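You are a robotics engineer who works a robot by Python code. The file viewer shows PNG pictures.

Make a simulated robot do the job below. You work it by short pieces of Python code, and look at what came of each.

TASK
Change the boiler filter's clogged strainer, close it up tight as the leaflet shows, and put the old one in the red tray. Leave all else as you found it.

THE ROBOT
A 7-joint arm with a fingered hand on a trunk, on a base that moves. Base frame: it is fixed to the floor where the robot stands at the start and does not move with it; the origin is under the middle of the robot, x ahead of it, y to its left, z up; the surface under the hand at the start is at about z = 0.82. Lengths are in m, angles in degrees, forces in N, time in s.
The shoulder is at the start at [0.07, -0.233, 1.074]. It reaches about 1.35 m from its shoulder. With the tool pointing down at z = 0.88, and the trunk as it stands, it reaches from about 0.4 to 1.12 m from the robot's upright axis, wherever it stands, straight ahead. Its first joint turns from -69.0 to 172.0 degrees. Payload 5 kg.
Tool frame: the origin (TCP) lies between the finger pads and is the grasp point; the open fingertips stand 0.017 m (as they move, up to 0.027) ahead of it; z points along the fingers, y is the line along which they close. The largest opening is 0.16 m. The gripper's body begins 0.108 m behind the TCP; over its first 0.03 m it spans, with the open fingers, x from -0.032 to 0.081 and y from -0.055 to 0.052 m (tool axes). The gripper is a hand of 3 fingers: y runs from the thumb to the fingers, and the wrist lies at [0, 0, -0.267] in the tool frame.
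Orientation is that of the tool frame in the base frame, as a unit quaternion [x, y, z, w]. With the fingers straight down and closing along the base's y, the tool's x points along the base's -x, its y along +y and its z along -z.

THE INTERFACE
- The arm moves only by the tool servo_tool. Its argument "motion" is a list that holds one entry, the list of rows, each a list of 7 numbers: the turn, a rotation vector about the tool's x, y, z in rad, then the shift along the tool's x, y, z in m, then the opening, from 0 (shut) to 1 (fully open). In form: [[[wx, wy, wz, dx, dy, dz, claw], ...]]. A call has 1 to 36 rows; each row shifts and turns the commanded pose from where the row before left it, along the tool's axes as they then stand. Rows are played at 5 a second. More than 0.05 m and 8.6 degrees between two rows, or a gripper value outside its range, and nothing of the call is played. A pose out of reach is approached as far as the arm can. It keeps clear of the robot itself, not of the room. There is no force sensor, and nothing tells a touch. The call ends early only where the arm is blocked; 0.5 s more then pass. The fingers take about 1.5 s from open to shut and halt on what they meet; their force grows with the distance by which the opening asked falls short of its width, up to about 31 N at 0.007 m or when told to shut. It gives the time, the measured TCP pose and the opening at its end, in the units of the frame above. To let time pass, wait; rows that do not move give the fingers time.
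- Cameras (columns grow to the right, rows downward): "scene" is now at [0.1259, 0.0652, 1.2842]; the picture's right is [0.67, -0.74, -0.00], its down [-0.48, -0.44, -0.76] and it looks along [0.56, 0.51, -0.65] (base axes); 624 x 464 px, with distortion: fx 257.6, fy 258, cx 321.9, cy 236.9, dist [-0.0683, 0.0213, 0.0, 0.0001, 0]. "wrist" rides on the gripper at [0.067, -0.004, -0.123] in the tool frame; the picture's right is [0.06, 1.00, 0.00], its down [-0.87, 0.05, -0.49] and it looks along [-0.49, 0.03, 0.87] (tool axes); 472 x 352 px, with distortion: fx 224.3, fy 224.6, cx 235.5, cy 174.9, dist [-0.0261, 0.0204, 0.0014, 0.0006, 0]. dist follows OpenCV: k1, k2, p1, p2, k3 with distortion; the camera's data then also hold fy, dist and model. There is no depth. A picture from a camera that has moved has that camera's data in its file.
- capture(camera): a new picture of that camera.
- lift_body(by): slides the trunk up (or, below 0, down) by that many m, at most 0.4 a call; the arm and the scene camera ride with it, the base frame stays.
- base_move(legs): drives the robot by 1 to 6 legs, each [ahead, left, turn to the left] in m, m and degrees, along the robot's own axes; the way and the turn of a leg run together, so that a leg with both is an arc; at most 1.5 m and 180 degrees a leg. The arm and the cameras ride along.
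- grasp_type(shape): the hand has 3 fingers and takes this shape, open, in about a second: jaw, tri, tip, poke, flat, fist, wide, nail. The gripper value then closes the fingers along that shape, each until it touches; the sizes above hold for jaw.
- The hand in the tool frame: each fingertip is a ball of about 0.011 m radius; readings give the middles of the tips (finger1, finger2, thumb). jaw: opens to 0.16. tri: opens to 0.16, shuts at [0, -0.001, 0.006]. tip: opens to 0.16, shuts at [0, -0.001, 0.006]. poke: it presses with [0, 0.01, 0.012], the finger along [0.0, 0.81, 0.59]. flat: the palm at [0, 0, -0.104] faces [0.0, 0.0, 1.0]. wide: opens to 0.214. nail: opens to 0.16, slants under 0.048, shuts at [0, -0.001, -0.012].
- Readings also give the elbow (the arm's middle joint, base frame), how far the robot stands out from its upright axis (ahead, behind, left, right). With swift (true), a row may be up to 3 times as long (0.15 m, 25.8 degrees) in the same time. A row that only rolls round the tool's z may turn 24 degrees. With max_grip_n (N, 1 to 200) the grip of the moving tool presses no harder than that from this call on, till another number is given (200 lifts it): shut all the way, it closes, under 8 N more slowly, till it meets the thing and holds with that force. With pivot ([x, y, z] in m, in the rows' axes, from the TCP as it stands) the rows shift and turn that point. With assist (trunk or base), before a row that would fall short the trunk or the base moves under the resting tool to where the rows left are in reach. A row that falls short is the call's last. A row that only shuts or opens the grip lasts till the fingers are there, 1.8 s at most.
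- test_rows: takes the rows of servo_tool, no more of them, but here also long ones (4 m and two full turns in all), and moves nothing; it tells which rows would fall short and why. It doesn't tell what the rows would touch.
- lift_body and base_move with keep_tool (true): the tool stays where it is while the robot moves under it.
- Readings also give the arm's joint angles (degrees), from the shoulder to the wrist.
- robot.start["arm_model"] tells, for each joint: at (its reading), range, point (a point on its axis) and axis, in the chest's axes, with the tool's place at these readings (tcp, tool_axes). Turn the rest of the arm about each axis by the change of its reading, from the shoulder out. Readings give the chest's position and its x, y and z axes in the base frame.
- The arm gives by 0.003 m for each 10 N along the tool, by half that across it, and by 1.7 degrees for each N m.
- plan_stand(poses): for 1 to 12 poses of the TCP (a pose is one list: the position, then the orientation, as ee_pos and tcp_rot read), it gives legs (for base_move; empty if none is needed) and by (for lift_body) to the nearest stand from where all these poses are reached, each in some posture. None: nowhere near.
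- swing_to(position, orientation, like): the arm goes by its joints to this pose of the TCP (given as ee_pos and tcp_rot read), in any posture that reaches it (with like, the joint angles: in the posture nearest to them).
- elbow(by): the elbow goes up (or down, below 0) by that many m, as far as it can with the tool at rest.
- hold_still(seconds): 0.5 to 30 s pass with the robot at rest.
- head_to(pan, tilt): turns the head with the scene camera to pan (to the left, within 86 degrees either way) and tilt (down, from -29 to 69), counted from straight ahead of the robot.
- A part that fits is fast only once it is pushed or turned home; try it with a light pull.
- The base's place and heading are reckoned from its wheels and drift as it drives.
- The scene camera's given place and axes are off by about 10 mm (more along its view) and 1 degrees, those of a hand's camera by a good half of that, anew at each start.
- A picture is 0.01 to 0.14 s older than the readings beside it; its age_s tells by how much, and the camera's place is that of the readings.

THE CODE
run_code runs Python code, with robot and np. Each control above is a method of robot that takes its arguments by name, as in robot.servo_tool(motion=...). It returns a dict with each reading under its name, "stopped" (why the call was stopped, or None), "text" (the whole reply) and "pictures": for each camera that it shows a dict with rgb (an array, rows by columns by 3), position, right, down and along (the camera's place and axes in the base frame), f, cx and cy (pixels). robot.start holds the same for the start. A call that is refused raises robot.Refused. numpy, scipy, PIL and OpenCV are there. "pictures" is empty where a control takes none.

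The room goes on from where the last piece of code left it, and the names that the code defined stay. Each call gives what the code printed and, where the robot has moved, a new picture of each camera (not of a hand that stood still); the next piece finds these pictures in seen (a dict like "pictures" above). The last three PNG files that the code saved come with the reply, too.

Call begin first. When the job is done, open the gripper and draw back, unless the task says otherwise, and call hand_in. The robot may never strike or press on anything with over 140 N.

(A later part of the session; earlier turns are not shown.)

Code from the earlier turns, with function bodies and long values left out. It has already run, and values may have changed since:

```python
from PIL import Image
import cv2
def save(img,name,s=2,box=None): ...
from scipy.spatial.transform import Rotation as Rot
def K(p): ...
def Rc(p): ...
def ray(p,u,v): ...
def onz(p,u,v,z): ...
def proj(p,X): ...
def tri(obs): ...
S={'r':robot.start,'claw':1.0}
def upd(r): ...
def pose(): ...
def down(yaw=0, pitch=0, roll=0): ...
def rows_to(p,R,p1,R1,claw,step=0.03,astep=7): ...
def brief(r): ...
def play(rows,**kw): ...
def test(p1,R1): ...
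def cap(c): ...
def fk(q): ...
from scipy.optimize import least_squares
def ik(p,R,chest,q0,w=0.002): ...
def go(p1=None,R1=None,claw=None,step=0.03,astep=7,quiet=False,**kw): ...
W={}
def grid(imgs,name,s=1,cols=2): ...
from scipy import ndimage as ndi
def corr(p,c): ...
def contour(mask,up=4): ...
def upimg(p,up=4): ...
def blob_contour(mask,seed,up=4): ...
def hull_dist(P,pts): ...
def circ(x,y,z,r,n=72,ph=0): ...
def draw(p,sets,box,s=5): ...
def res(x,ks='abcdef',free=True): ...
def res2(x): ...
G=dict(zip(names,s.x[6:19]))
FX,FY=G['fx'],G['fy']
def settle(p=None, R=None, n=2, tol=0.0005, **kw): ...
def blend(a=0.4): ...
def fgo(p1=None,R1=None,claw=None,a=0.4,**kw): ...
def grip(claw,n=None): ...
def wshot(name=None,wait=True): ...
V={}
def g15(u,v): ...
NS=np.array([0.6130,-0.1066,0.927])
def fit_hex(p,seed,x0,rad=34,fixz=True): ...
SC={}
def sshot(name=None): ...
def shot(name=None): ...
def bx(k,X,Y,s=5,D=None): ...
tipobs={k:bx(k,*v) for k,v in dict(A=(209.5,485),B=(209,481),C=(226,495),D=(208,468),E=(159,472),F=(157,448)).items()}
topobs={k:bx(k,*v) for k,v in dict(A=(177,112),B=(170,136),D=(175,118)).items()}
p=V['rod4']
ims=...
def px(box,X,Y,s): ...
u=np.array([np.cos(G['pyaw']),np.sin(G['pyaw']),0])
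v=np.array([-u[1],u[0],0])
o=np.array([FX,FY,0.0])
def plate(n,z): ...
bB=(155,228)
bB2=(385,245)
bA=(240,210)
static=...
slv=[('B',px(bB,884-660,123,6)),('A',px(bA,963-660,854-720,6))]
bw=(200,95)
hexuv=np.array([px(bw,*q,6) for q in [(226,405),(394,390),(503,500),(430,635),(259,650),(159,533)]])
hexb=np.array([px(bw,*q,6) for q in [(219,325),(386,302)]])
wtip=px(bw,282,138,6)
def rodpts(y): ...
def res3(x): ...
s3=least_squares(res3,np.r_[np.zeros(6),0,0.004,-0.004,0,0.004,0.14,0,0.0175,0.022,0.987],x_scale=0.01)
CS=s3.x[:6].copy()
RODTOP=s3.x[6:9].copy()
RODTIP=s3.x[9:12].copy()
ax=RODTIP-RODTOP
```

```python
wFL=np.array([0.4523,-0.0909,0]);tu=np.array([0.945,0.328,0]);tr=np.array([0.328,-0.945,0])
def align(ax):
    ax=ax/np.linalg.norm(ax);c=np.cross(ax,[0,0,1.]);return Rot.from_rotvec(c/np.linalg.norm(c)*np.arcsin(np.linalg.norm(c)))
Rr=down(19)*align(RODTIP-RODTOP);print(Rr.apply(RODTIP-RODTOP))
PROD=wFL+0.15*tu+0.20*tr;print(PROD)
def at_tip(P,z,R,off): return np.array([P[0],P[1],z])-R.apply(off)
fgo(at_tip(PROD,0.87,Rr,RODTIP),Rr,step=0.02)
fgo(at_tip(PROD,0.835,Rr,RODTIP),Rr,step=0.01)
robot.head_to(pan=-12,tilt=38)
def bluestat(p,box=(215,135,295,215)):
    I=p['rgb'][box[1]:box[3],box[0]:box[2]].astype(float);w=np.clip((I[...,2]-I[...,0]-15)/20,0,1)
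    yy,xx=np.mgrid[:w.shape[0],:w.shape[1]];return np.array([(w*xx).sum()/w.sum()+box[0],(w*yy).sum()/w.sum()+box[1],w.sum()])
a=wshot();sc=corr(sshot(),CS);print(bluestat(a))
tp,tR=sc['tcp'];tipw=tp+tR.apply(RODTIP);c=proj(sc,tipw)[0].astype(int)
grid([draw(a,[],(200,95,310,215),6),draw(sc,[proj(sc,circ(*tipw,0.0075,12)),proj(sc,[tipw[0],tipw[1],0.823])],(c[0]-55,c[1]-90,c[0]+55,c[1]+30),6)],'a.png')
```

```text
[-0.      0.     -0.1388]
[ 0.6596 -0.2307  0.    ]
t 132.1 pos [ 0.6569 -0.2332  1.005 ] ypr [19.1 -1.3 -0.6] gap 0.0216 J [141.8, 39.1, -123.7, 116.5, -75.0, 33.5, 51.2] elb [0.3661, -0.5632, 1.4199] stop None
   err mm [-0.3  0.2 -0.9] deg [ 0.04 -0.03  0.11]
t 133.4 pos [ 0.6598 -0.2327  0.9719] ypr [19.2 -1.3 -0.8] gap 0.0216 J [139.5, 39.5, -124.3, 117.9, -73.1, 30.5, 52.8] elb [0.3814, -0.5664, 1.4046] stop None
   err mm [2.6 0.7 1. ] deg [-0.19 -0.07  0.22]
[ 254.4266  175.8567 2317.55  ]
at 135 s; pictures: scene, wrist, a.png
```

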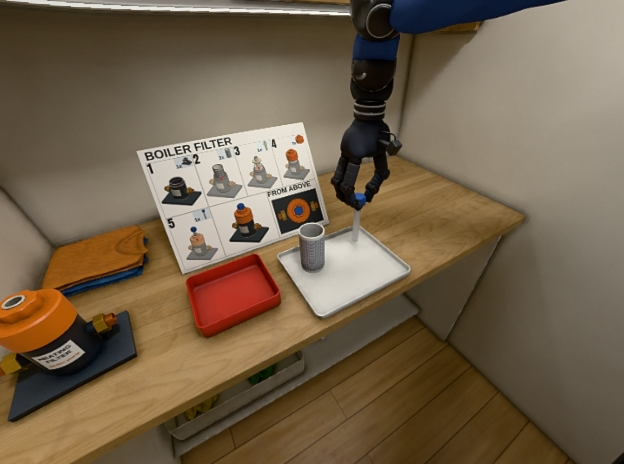

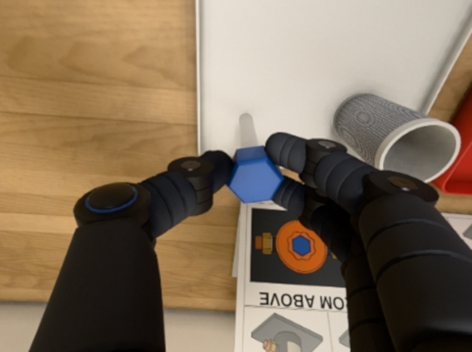

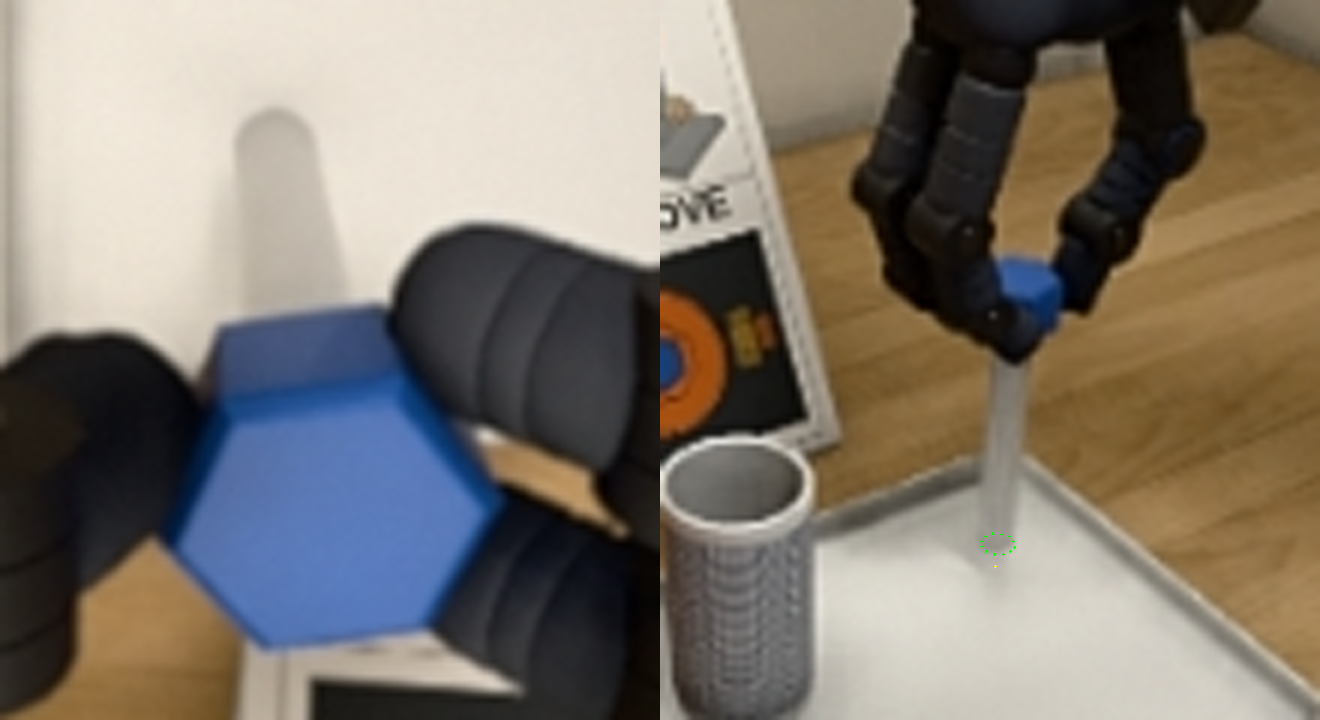

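```python
def tool_at(p,uv,z):
    o,d=ray(p,*uv);tp,tR=p['tcp'];o=tR.inv().apply(o-tp);d=tR.inv().apply(d);return o+d*(z-o[2])/d[2]
t_old=tool_at(V['rod4'],wtip,RODTIP[2]);t_new=tool_at(a,px(bw,275,146,6),RODTIP[2]);print(t_old,t_new,RODTIP)
tip2=RODTIP+(t_new-t_old);top2=RODTOP+[-0.0002,0.0002,0]
Rr=down(19)*align(tip2-top2)
fgo(at_tip(PROD,0.833,Rr,tip2),Rr)
def shift(p,q,box):
    A=cv2.cvtColor(p['rgb'][box[1]:box[3],box[0]:box[2]],cv2.COLOR_RGB2GRAY).astype(np.float32)
    B=cv2.cvtColor(q['rgb'][box[1]:box[3],box[0]:box[2]],cv2.COLOR_RGB2GRAY).astype(np.float32)
    M=np.eye(2,3,dtype=np.float32)
    try: cc,M=cv2.findTransformECC(A,B,M,cv2.MOTION_TRANSLATION,(3,50,1e-5),None,1)
    except Exception as e: return np.array([np.nan]*2)
    return M[:,2]
ref=wshot();log=[]
for z in np.arange(0.831,0.8185,-0.001):
    go(at_tip(PROD,z,Rr,tip2),Rr,quiet=True);a=wshot()
    d=shift(ref,a,(228,152,282,192));d2=shift(ref,a,(232,105,262,130))
    print(round(z,4),'tipz',(pose()[0]+pose()[1].apply(tip2))[2].round(4),d.round(2),d2.round(2),bluestat(a).round(2),S['r']['fingertips'])
    if np.hypot(*d)>0.3: break
sc=corr(sshot(),CS);tp,tR=sc['tcp'];tipw=tp+tR.apply(tip2);c=proj(sc,tipw)[0].astype(int)
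grid([draw(a,[],(200,95,310,215),6),draw(sc,[proj(sc,[tipw[0],tipw[1],0.823])],(c[0]-55,c[1]-90,c[0]+55,c[1]+30),6)],'a.png')
```

```text
[-0.0001  0.0026  0.1359] [-0.0019  0.0035  0.1359] [-0.0002  0.0031  0.1359]
t 135.8 pos [ 0.6583 -0.2326  0.9685] ypr [19.2 -0.5 -0.9] gap 0.0216 J [139.3, 39.2, -124.4, 117.7, -73.4, 30.9, 52.6] elb [0.3824, -0.5638, 1.4066] stop None
   err mm [ 1.3  1.  -0.4] deg [-0.04  0.06  0.23]
0.831 tipz 0.8317 [0.01 0.01] [-0.04 -0.08] [ 254.47  175.93 2321.55] [[0.0149, 0.0193, 0.0055], [-0.015, 0.0253, 0.006], [0.0004, -0.0211, 0.003]]
0.83 tipz 0.8297 [0.02 0.02] [-0.08 -0.19] [ 254.46  175.91 2322.95] [[0.0149, 0.0193, 0.0055], [-0.015, 0.0253, 0.006], [0.0004, -0.0211, 0.003]]
0.829 tipz 0.8297 [0.01 0.01] [-0.07 -0.14] [ 254.47  175.93 2319.95] [[0.0149, 0.0193, 0.0055], [-0.015, 0.0253, 0.006], [0.0004, -0.0211, 0.003]]
0.828 tipz 0.8275 [-0.   -0.02] [-0.02 -0.04] [ 254.47  175.89 2324.2 ] [[0.0149, 0.0193, 0.0055], [-0.015, 0.0253, 0.006], [0.0004, -0.0211, 0.003]]
0.827 tipz 0.8268 [-0.15  0.14] [ 0.6  -1.93] [ 254.22  175.97 2320.8 ] [[0.0149, 0.0193, 0.0055], [-0.015, 0.0253, 0.006], [0.0004, -0.0211, 0.003]]
0.826 tipz 0.8261 [-0.15  0.13] [ 0.56 -2.02] [ 254.23  175.94 2335.4 ] [[0.0149, 0.0193, 0.0055], [-0.015, 0.0253, 0.006], [0.0004, -0.0211, 0.003]]
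0.825 tipz 0.8247 [-0.16  0.11] [ 0.56 -2.03] [ 254.21  175.94 2321.2 ] [[0.0149, 0.0193, 0.0055], [-0.015, 0.0253, 0.006], [0.0004, -0.0211, 0.003]]
0.824 tipz 0.8232 [-0.16  0.1 ] [ 0.48 -2.06] [ 254.23  175.89 2327.  ] [[0.0149, 0.0193, 0.0055], [-0.015, 0.0253, 0.006], [0.0004, -0.0211, 0.003]]
0.823 tipz 0.8234 [-0.16  0.1 ] [ 0.55 -1.92] [ 254.23  175.89 2315.15] [[0.0149, 0.0193, 0.0055], [-0.015, 0.0253, 0.006], [0.0004, -0.0211, 0.003]]
0.822 tipz 0.8224 [-0.16  0.11] [ 0.48 -1.95] [ 254.23  175.86 2307.7 ] [[0.0149, 0.0193, 0.0055], [-0.015, 0.0253, 0.006], [0.0004, -0.0211, 0.003]]
0.821 tipz 0.8207 [-0.17  0.12] [ 0.53 -1.92] [ 254.22  175.85 2308.95] [[0.0149, 0.0193, 0.0055], [-0.015, 0.0253, 0.006], [0.0004, -0.0211, 0.003]]
0.82 tipz 0.8207 [-0.13  0.11] [ 0.39 -1.84] [ 254.26  175.84 2302.75] [[0.0149, 0.0193, 0.0055], [-0.015, 0.0253, 0.006], [0.0004, -0.0211, 0.003]]
0.819 tipz 0.8202 [-0.03  0.22] [ 0.31 -1.94] [ 254.38  176.07 2317.  ] [[0.0149, 0.0193, 0.0055], [-0.015, 0.0253, 0.006], [0.0004, -0.0211, 0.003]]
at 149 s; pictures: scene, wrist, a.png
```

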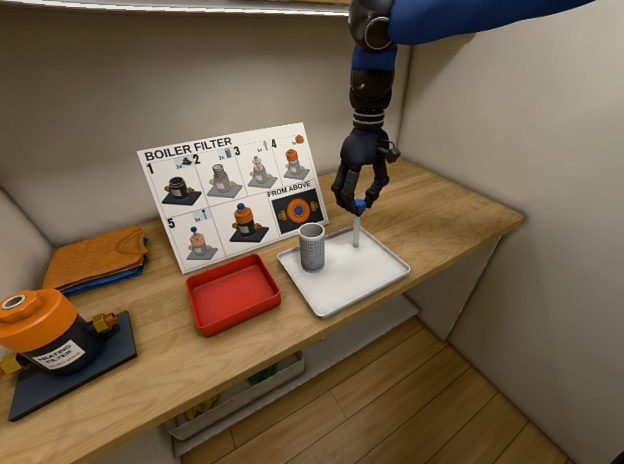

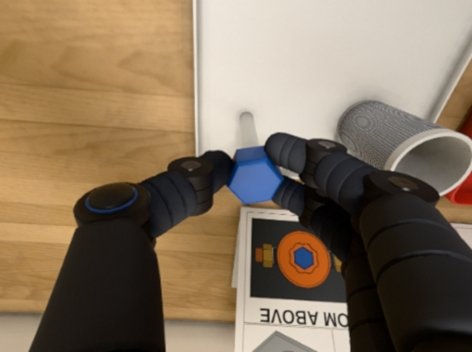

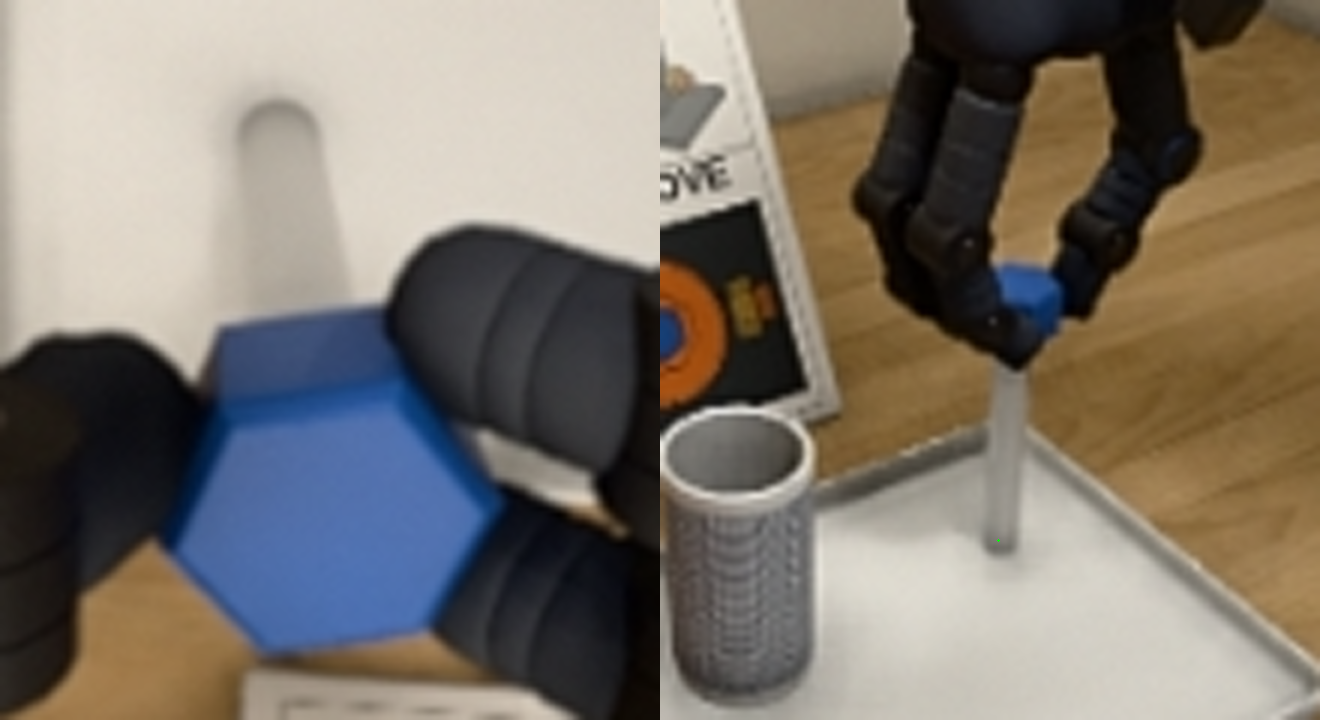

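```python
TRAYZ=0.8205
go(at_tip(PROD,0.8198,Rr,tip2),Rr,quiet=True)
ims=[]
for c in (0.11,0.135,0.16,0.185,0.21,0.235):
    r=play([[0,0,0,0,0,0,c]]*2);a=wshot();print(c,S['r']['finger_gap'],S['r']['fingertips'],bluestat(a).round(2))
    ims.append(draw(a,[],(200,95,310,215),4))
grid(ims,'a.png',1,3)
```

```text
0.11 0.0223 [[0.0149, 0.0193, 0.0055], [-0.015, 0.0253, 0.006], [0.0004, -0.0211, 0.003]] [ 254.36  175.96 2297.05]
0.135 0.023 [[0.0149, 0.0193, 0.0055], [-0.0149, 0.0261, 0.0059], [0.0005, -0.0218, 0.0053]] [ 253.88  176.66 2333.6 ]
0.16 0.0257 [[0.0154, 0.0203, 0.0064], [-0.0151, 0.0272, 0.0064], [-0.0009, -0.0222, 0.0042]] [ 254.51  176.85 2344.25]
0.185 0.0292 [[0.0155, 0.024, 0.0068], [-0.0155, 0.0247, 0.0054], [0.0001, -0.0251, 0.0046]] [ 251.    176.24 2343.  ]
0.21 0.0343 [[0.0153, 0.0267, 0.0058], [-0.0155, 0.0264, 0.0065], [-0.0002, -0.0286, 0.0039]] [ 254.28  174.49 2328.8 ]
0.235 0.039 [[0.0152, 0.0291, 0.0066], [-0.016, 0.0294, 0.0062], [-0.0013, -0.0311, 0.0046]] [ 250.46  174.72 2323.5 ]
at 157 s; pictures: scene, wrist, a.png
```

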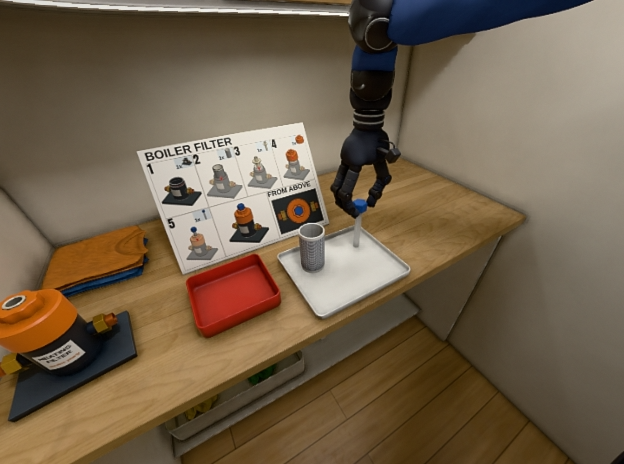

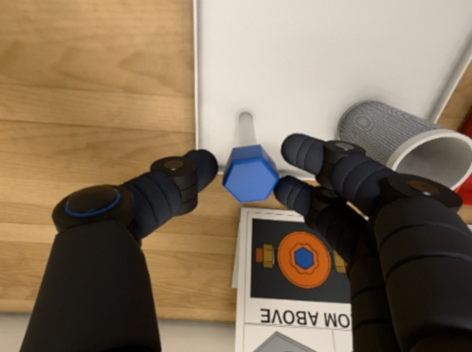

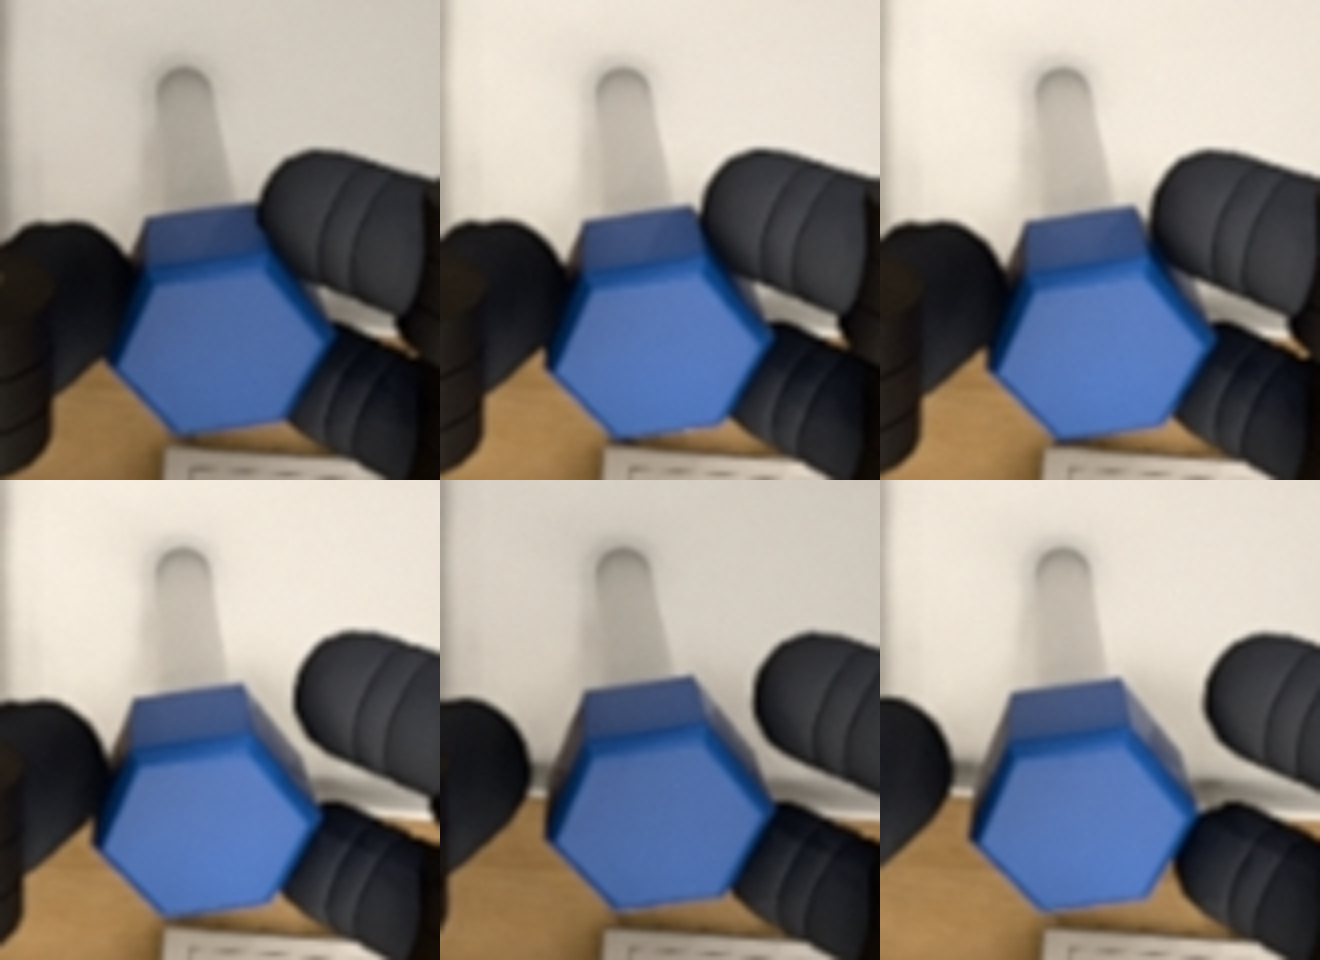

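```python
for i in range(12):
    upd(robot.hold_still(seconds=0.5+0.07*(i%4)));a=wshot(wait=False);print(S['r']['time_s'],bluestat(a).round(2))
```

```text
157.5 [ 250.42  174.76 2313.5 ]
158.1 [ 250.45  174.75 2317.5 ]
158.7 [ 250.5   174.73 2327.75]
159.4 [ 250.44  174.73 2322.  ]
159.9 [ 250.44  174.74 2316.  ]
160.6 [ 250.48  174.7  2330.95]
161.2 [ 250.39  174.82 2295.75]
161.8 [ 250.51  174.71 2334.4 ]
162.4 [ 250.48  174.74 2325.05]
163.0 [ 250.45  174.75 2319.25]
163.6 [ 250.41  174.79 2305.35]
164.3 [ 250.45  174.76 2312.3 ]
at 164 s; pictures: scene, wrist
```

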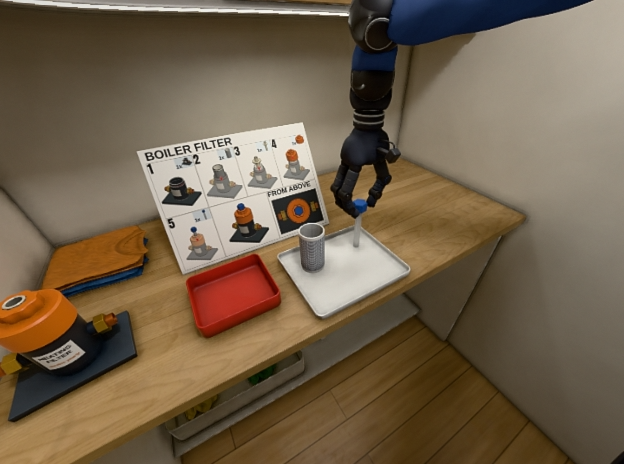

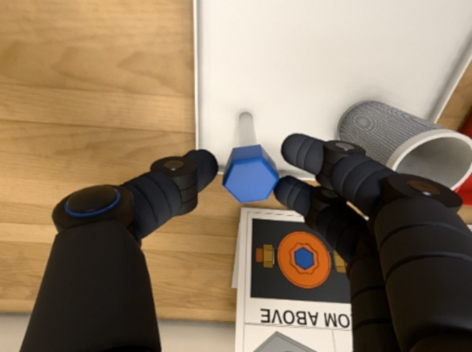

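```python
grip(0.4)
a=wshot('rodstand');print(bluestat(a))
ROD_cmd=S['cmd'];ROD_meas=pose()
xr,H,C=fit_hex(a,(250,178),[PROD[0],PROD[1],TRAYZ+0.1388],rad=38)
fgo(S['cmd'][0]+[0,0,0.07],step=0.015)
a=wshot('rodstand2');fit_hex(a,proj(a,[xr[0],xr[1],0.959])[0],[PROD[0],PROD[1],TRAYZ+0.1388],rad=26)
fgo([0.58,-0.1,1.07],down(19))
robot.head_to(pan=35,tilt=35)
fgo([0.50,0.20,1.07],down(25),0.5)
fgo([FX,FY,1.03],down(25))
a=wshot('cap0')
Image.fromarray(draw(a,[proj(a,circ(FX,FY,0.961,0.0434,36)),proj(a,circ(FX,FY,0.982,0.025,36)),proj(a,circ(FX,FY,0.985,0.011,36))],(180,70,320,200),7)).save('a.png')
```

```text
t 165.4 pos [ 0.6566 -0.2341  0.9562] ypr [19.2 -0.7 -0.8] gap 0.0641 J [138.6, 39.4, -125.0, 118.5, -72.4, 29.7, 53.2] elb [0.3841, -0.5667, 1.4019] stop None
   tips [[0.015, 0.042, 0.0062], [-0.0155, 0.0416, 0.0061], [0.0004, -0.0443, 0.0037]]
[ 250.1595  174.5451 2314.3   ]
hex [ 0.6565 -0.2336] 58.986402746954234 rms 4.47
t 167.4 pos [ 0.6561 -0.2343  1.0258] ypr [19.2 -0.7 -0.8] gap 0.0642 J [144.4, 37.8, -125.5, 115.3, -74.9, 36.3, 50.0] elb [0.3585, -0.5507, 1.4397] stop None
   err mm [-0.9 -0.7  0.1] deg [ 0.09 -0.04  0.23]
hex [ 0.6567 -0.2329] 3.9057322124773646 rms 5.25
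t 169.5 pos [ 0.581  -0.1013  1.0691] ypr [18.5 -0.2 -0.5] gap 0.0643 J [145.4, 30.2, -114.2, 120.2, -72.0, 42.9, 68.0] elb [0.365, -0.4852, 1.4762] stop None
   err mm [ 1.  -1.3 -0.9] deg [-0.41 -0.3  -0.47]
t 173.9 pos [0.5005 0.2018 1.0719] ypr [24.8 -0.1  0.3] gap 0.0789 J [141.1, 4.1, -99.5, 109.5, -64.0, 45.4, 87.2] elb [0.4263, -0.2349, 1.5091] stop None
   err mm [0.5 1.8 1.9] deg [ 0.34  0.07 -0.18]
t 175.6 pos [0.4649 0.3597 1.031 ] ypr [24.8 -0.2  0.2] gap 0.0789 J [138.7, -11.8, -97.0, 97.4, -62.8, 44.1, 92.6] elb [0.4318, -0.0793, 1.4802] stop None
   err mm [1.3 1.6 1. ] deg [ 0.25 -0.06 -0.18]
at 176 s; pictures: scene, wrist, a.png
```

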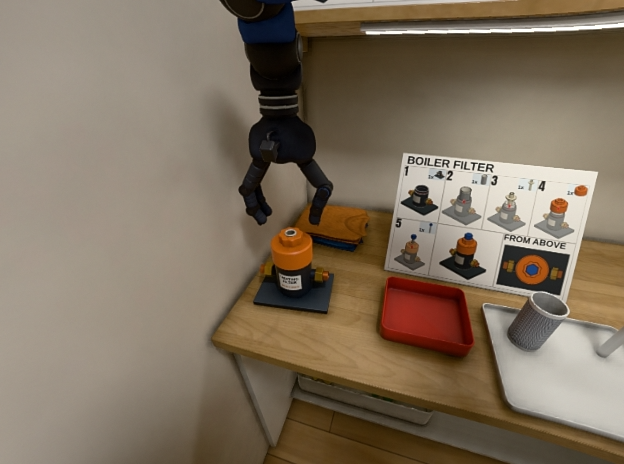

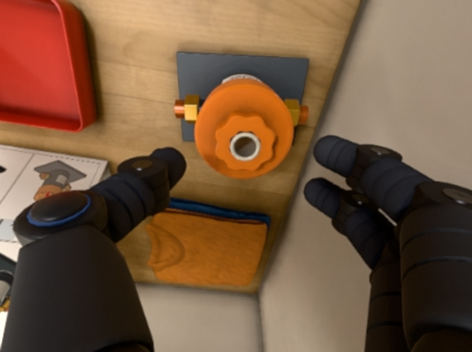

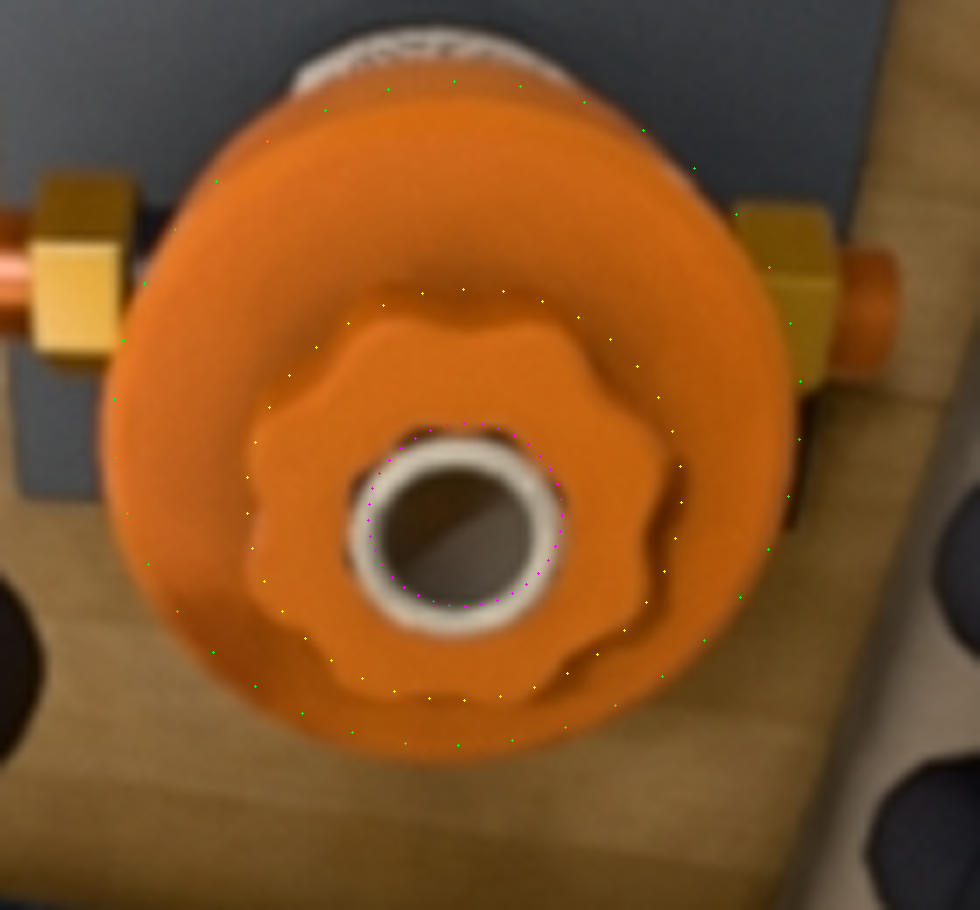

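```python
def edge_fit(p,curves,x0,scale,search=3.0,iters=3,chan=None,verbose=True,mask=None):
    """curves(x)->list of (Nx3 points, Nx3 neighbour points along the outward normal, sign). fits to strongest edge"""
    I=cv2.GaussianBlur(p['rgb'].astype(np.float32),(0,0),0.6)
    x=np.array(x0,float)
    for it in range(iters):
        P,Q=curves(x);uv=proj(p,P);t=proj(p,Q)-uv;t/=np.linalg.norm(t,axis=1)[:,None];n=np.c_[t[:,1],-t[:,0]]
        ss=np.arange(-search,search+.01,0.2) if it==0 else np.arange(-2,2.01,0.2)
        def samp(o):
            q=uv[:,None,:]+n[:,None,:]*(ss[None,:,None]+o)
            return np.stack([ndi.map_coordinates(I[...,c],[q[...,1],q[...,0]],order=1,mode='nearest') for c in range(3)],-1)
        g=np.linalg.norm(samp(0.6)-samp(-0.6),axis=-1);j=g.argmax(1);w=np.minimum(g.max(1)/20,1)*((j>0)&(j<len(ss)-1))
        if mask is not None: w=w*mask(uv)
        tgt=uv+n*ss[j][:,None]
        f=lambda x:((proj(p,curves(x)[0])-tgt)*n).sum(1)*w
        s=least_squares(f,x,loss='cauchy',f_scale=0.4,x_scale=scale);x=s.x
    if verbose: print('fit',x,'med res',np.median(np.abs(s.fun[w>0])).round(2),'n',(w>0).sum())
    return x
def ring(x,y,z,r,a0=0,a1=360,n=60):
    t=np.radians(np.linspace(a0,a1,n,endpoint=False));f=lambda t:np.c_[x+r*np.cos(t),y+r*np.sin(t),np.full(n,z)];return f(t),f(t+0.01)
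def star(x,y,z,ph,r0=0.0228,dr=0.0014,n=96):
    t=np.linspace(0,2*np.pi,n,endpoint=False);f=lambda t:np.c_[x+(r0+dr*np.cos(8*(t-ph)))*np.cos(t),y+(r0+dr*np.cos(8*(t-ph)))*np.sin(t),np.full(n,z)];return f(t),f(t+0.005)
xs=edge_fit(a,lambda x:ring(x[0],x[1],0.985,x[2]),[FX+0.002,FY-0.0005,0.0118],0.001,2)
xs2=edge_fit(a,lambda x:ring(x[0],x[1],0.985,x[2]),[xs[0],xs[1],0.0088],0.001,1.5)
xc=edge_fit(a,lambda x:ring(x[0],x[1],0.961,x[2],25-120,25+120),[FX+0.002,FY-0.0005,0.0434],0.001,3)
print(a['tcp'][0],S['cmd'][0])
Image.fromarray(draw(a,[proj(a,ring(xc[0],xc[1],0.961,xc[2])[0]),proj(a,star(xc[0],xc[1],0.982,np.radians(25+22.5))[0]),proj(a,ring(xs[0],xs[1],0.985,xs[2])[0])],(180,70,320,200),7)).save('a.png')
```

```text
fit [0.4666 0.3584 0.012 ] med res 0.2 n 60
fit [0.4664 0.3584 0.0089] med res 0.19 n 60
fit [0.4657 0.3578 0.044 ] med res 0.2 n 59
[0.4645 0.3601 1.0311] [0.4641 0.3587 1.0304]
at 176 s; pictures: a.png
```

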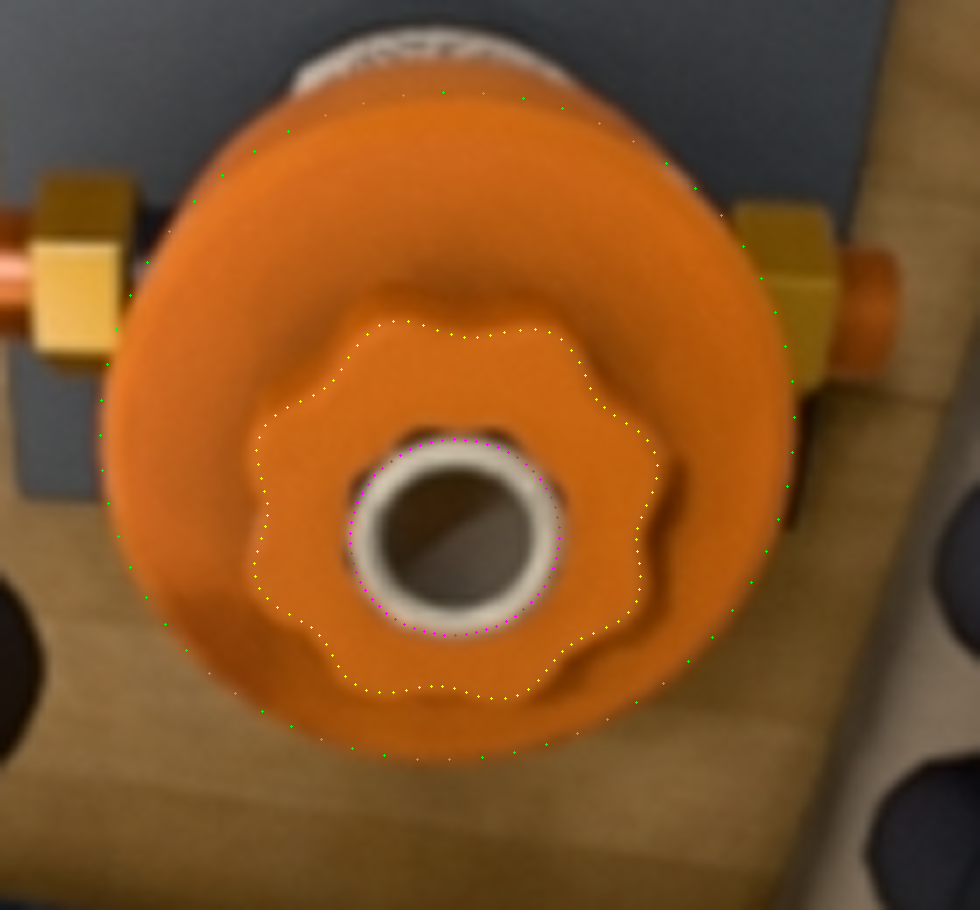

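```python
CX,CY=0.4652,0.3568
go([CX,CY,1.02],down(-5),0.67)
go([CX,CY,0.949],step=0.02)
a0=wshot('cap1');s0_=sshot()
grip(0.0,200)
a1=wshot('cap2')
go([CX,CY,0.949],down(15),astep=4)
print(S['r']['fingertips'])
a2=wshot('cap3');s1_=sshot()
grid([a0['rgb'],a1['rgb'],a2['rgb'],draw(s1_,[],(230,190,348,278),4)],'a.png',1.6)
```

```text
t 177.5 pos [0.4645 0.3565 1.0208] ypr [-5.4 -0.1  0. ] gap 0.104 J [134.8, -11.8, -94.0, 97.4, -68.3, 41.0, 121.2] elb [0.4585, -0.081, 1.4549] stop None
   err mm [-0.7 -0.3  0.8] deg [-0.   -0.11 -0.39]
t 178.7 pos [0.4669 0.3563 0.9486] ypr [-5.2 -0.1 -0.2] gap 0.104 J [130.4, -12.9, -96.7, 100.6, -65.2, 35.1, 124.3] elb [0.4845, -0.0699, 1.4195] stop None
   err mm [ 1.7 -0.5 -0.4] deg [-0.23 -0.1  -0.16]
t 182.0 pos [0.4666 0.3565 0.9484] ypr [-5.3  0.1 -0. ] gap 0.0753 J [130.3, -12.8, -96.7, 100.7, -65.1, 35.0, 124.4] elb [0.4829, -0.0725, 1.4202] stop None
   tips [[0.0148, 0.0506, 0.0057], [-0.015, 0.0486, 0.0063], [-0.0006, -0.0492, 0.0049]]
t 184.0 pos [0.4659 0.3569 0.9477] ypr [14.9 -0.   0.2] gap 0.0753 J [132.3, -13.0, -98.7, 101.1, -61.4, 36.2, 105.5] elb [0.4712, -0.0711, 1.4337] stop None
   err mm [ 0.7  0.1 -1.3] deg [ 0.23  0.03 -0.07]
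[[0.0148, 0.0506, 0.0057], [-0.015, 0.0486, 0.0063], [-0.0006, -0.0492, 0.0049]]
at 184 s; pictures: scene, wrist, a.png
```

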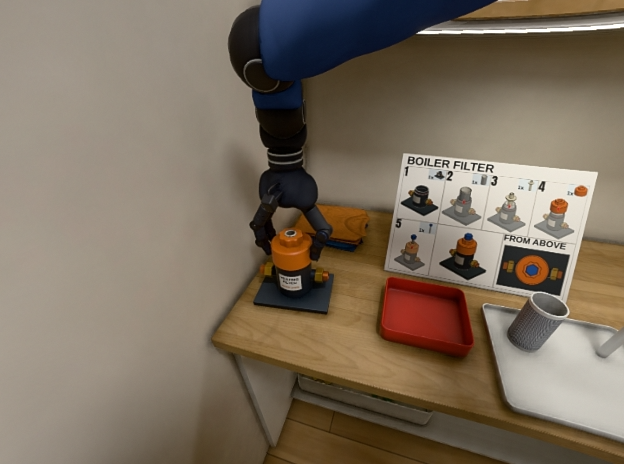

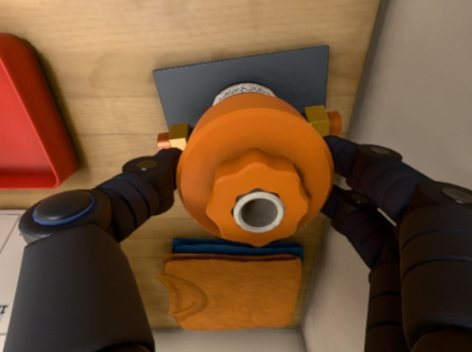

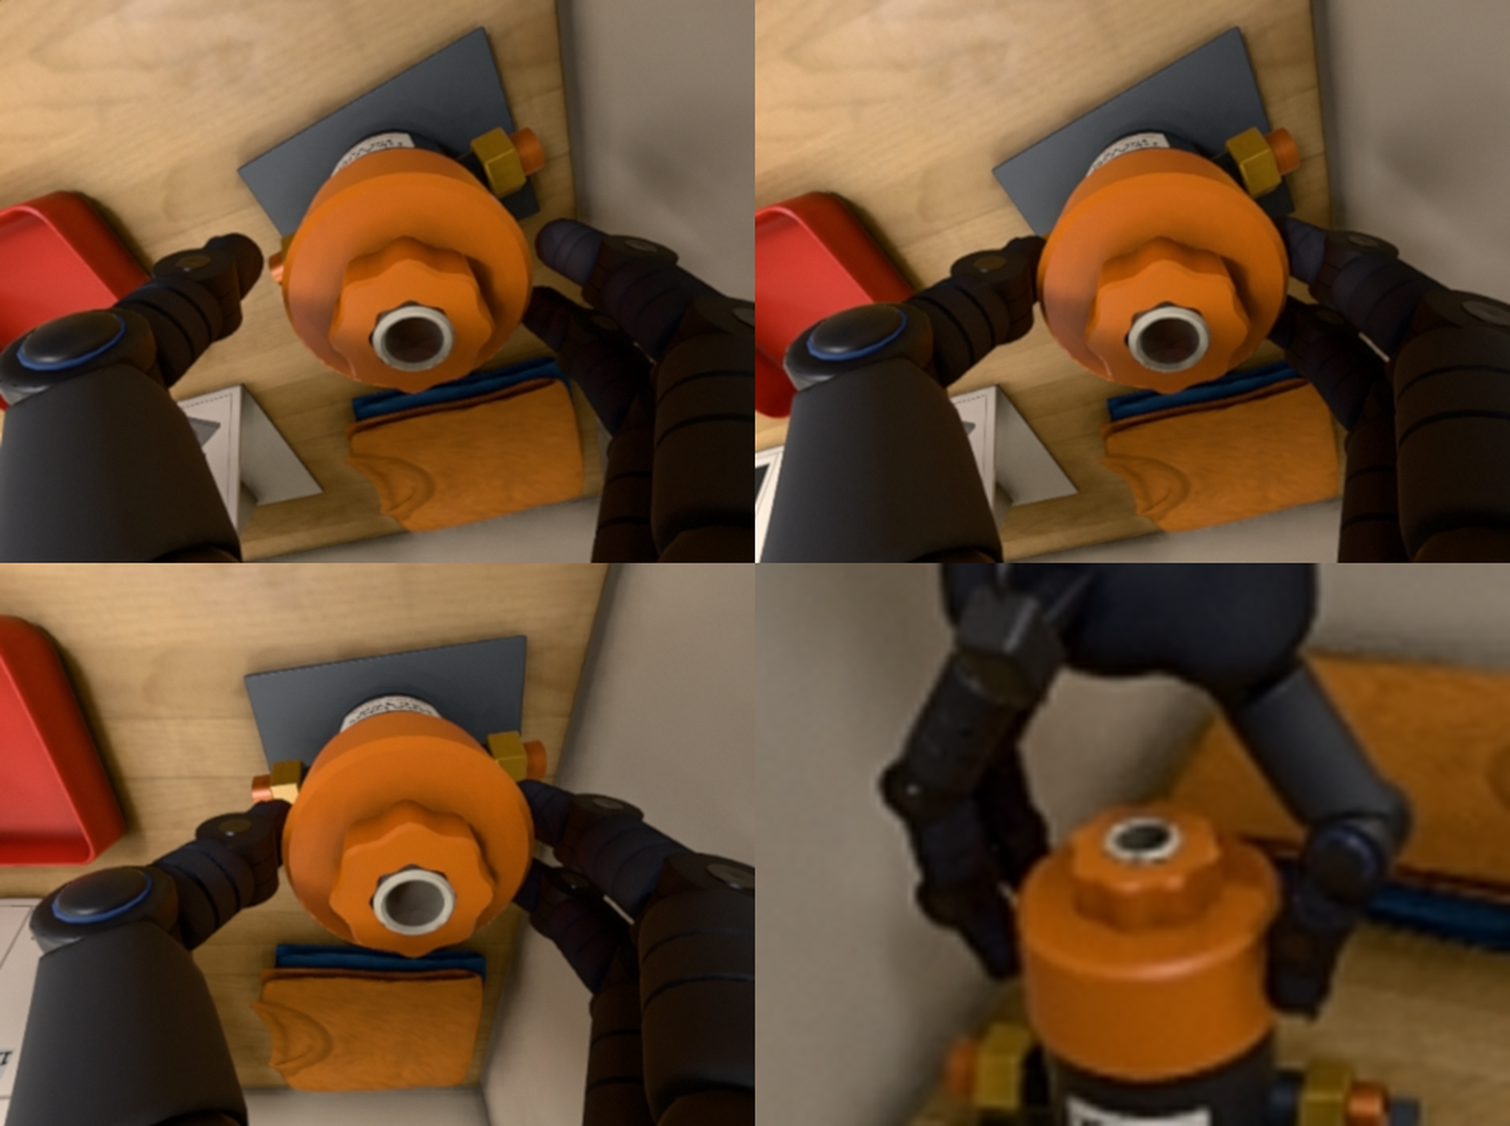

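```python
def turn(y0,y1,z0,z1,claw=None,astep=8,cx=None,cy=None,**kw):
    cx=CX if cx is None else cx;cy=CY if cy is None else cy
    claw=S['claw'] if claw is None else claw
    n=max(1,int(np.ceil(abs(y1-y0)/90)));rows=[];p,R=S['cmd']
    for i in range(1,n+1):
        p1=np.array([cx,cy,z0+(z1-z0)*i/n]);R1=down(y0+(y1-y0)*i/n);rows+=rows_to(p,R,p1,R1,claw,0.03,astep);p,R=p1,R1
    r=play(rows,**kw)
    if r['stopped']: S['cmd']=pose();print(r['text'])
    else: S['cmd']=(p,R)
    pm,Rm=pose();print('turn->',y1,'t',r['time_s'],'err mm',((pm-p)*1000).round(1),'deg',np.degrees((Rm*R.inv()).as_rotvec()).round(2),'gap',r['finger_gap'],'J',r['joint angles'],r['fingertips'])
    return r
turn(15,95,0.949,0.9497);a3=wshot('cap4')
turn(95,175,0.9497,0.9505);a4=wshot('cap5');s2_=sshot()
grid([draw(a2,[],(160,90,350,260),3.5),draw(a3,[],(160,90,350,260),3.5),draw(a4,[],(160,90,350,260),3.5),draw(s2_,[],(245,210,340,295),7)],'a.png')
```

```text
turn-> 95 t 187.0 err mm [1.3 2.6 0. ] deg [-0.01  0.16  0.11] gap 0.0752 J [140.9, -14.4, -106.4, 102.1, -46.9, 41.2, 30.6] [[0.0148, 0.0506, 0.0057], [-0.015, 0.0486, 0.0063], [-0.0006, -0.0492, 0.0049]]
turn-> 175 t 190.0 err mm [-2.6  1.4 -0.3] deg [-0.1   0.35  0.3 ] gap 0.0753 J [141.5, -14.6, -106.8, 102.2, -45.9, 41.6, -49.0] [[0.0146, 0.0483, 0.0064], [-0.0146, 0.0478, 0.0055], [-0.0002, -0.0495, 0.0042]]
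at 190 s; pictures: scene, wrist, a.png
```

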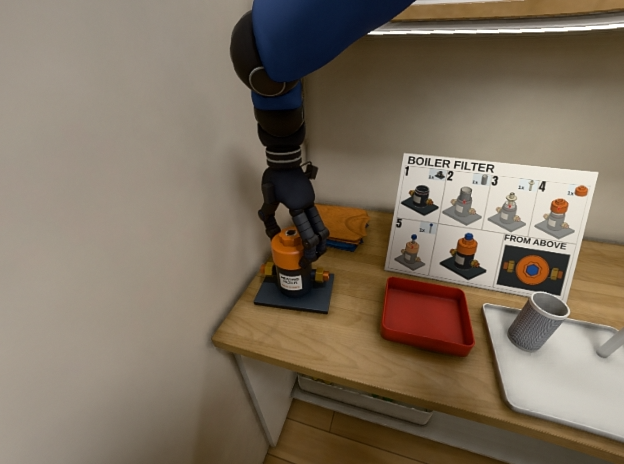

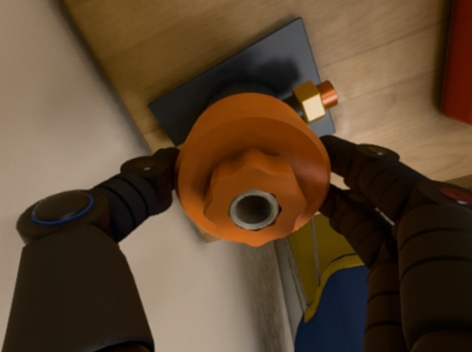

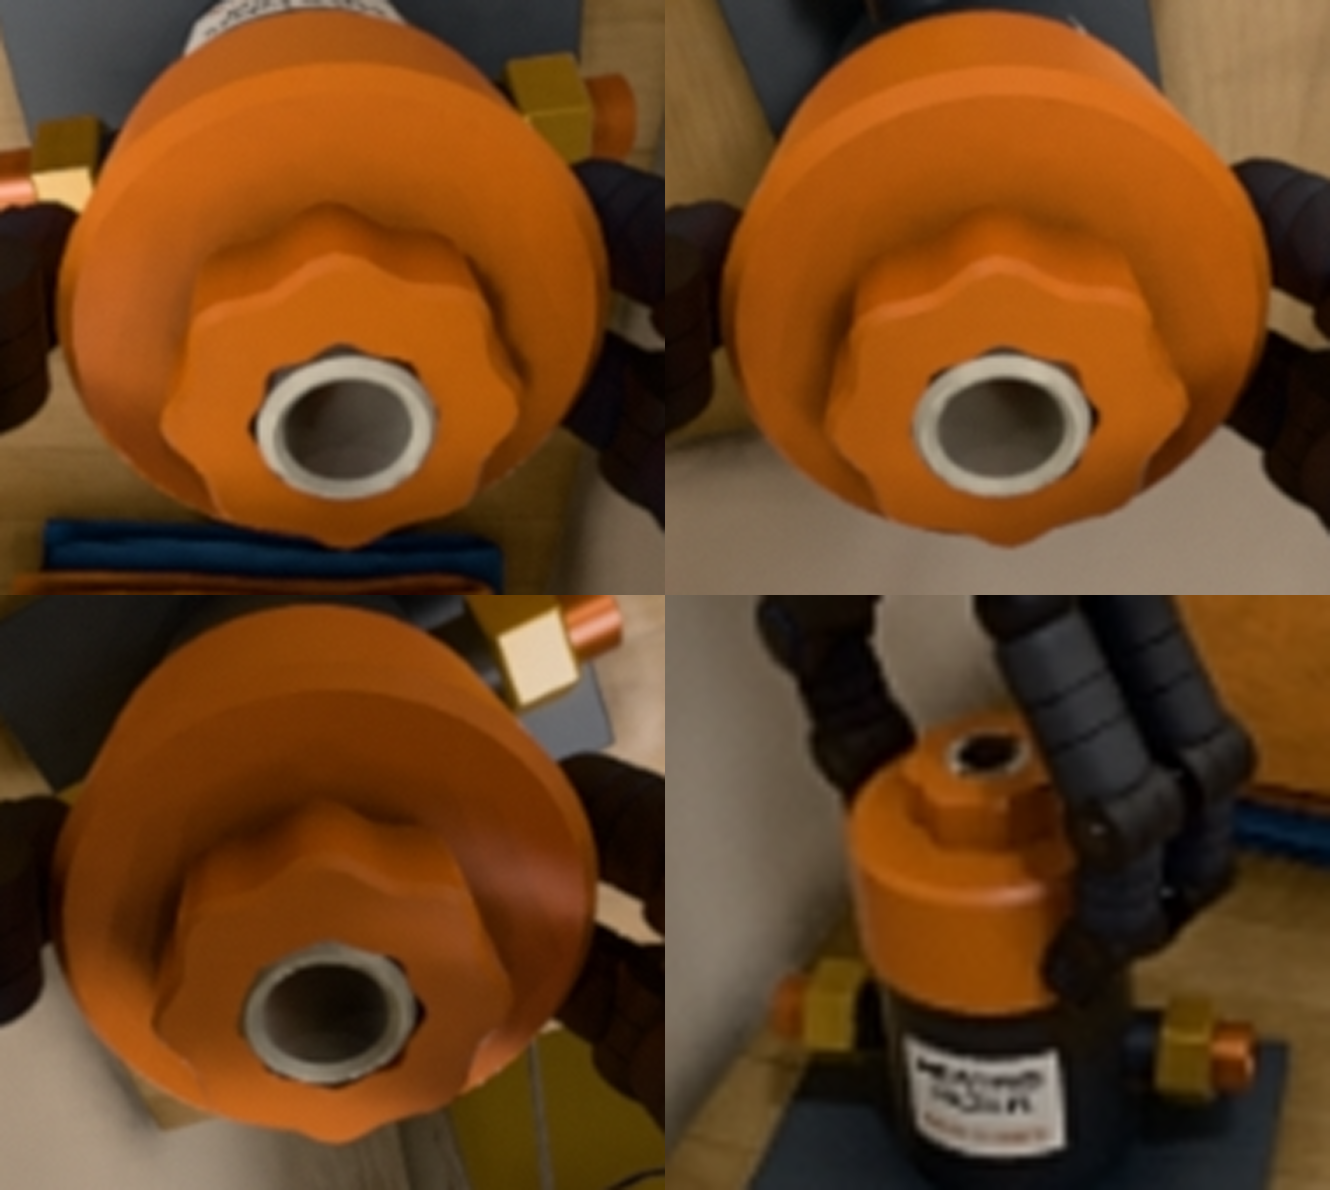

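```python
def capz(p,z0=0.961):
    # cap's lower edge height from the head camera
    q=corr(p,CS)
    f=lambda x:ring(x[0],x[1],x[2],0.0434,215-70,215+70,40)
    return q,f
total=180
def stroke_open(z):
    global total
    grip(0.67);turn(175,-5,z,z,astep=16)
    grip(0.0);a=wshot()
    turn(-5,175,z,z+0.002);total+=180;b=wshot()
    return a,b
a,b=stroke_open(0.951)
s3_=sshot()
go([CX,CY,0.957],step=0.002);c=wshot();s4_=sshot()
grid([draw(a,[],(160,90,350,260),2.5),draw(b,[],(160,90,350,260),2.5),draw(c,[],(160,90,350,260),2.5)]+[draw(s,[],(245,210,340,295),5) for s in (s2_,s3_,s4_)],'a.png',1,3)
```

```text
t 192.2 pos [0.4658 0.3574 0.9518] ypr [175.   -0.1  -0.1] gap 0.1072 J [141.6, -14.4, -106.8, 102.4, -46.0, 41.5, -48.8] elb [0.4107, -0.0579, 1.4869] stop None
   tips [[0.0154, 0.0628, 0.0071], [-0.0147, 0.0642, 0.0067], [0.0009, -0.0655, 0.0048]]
turn-> -5 t 195.0 err mm [ 1.4 -0.9  0.2] deg [-0.11  0.   -0.39] gap 0.1073 J [127.0, -12.7, -93.4, 99.8, -70.8, 33.0, 122.5] [[0.0143, 0.0635, 0.0072], [-0.0147, 0.0642, 0.0067], [0.0009, -0.0655, 0.0048]]
t 197.4 pos [0.4662 0.3554 0.9511] ypr [-5.   0.   0.1] gap 0.0752 J [127.0, -12.7, -93.4, 99.9, -70.7, 33.0, 122.3] elb [0.5008, -0.0722, 1.3977] stop None
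   tips [[0.0148, 0.0512, 0.0064], [-0.0155, 0.0489, 0.0068], [0.0004, -0.0474, 0.0042]]
turn-> 175 t 203.1 err mm [-2.   3.4  0.7] deg [0.12 0.11 0.3 ] gap 0.0751 J [140.7, -14.2, -105.7, 102.2, -47.7, 41.1, -49.7] [[0.015, 0.0484, 0.006], [-0.0144, 0.048, 0.0061], [-0.0009, -0.05, 0.0032]]
t 204.4 pos [0.4633 0.3588 0.9549] ypr [175.4  -0.1  -0.1] gap 0.0752 J [140.8, -14.1, -105.7, 102.3, -47.7, 41.2, -49.8] elb [0.4165, -0.0617, 1.4825] stop None
   err mm [-1.9  2.  -2.1] deg [0.12 0.11 0.41]
at 205 s; pictures: scene, wrist, a.png
```

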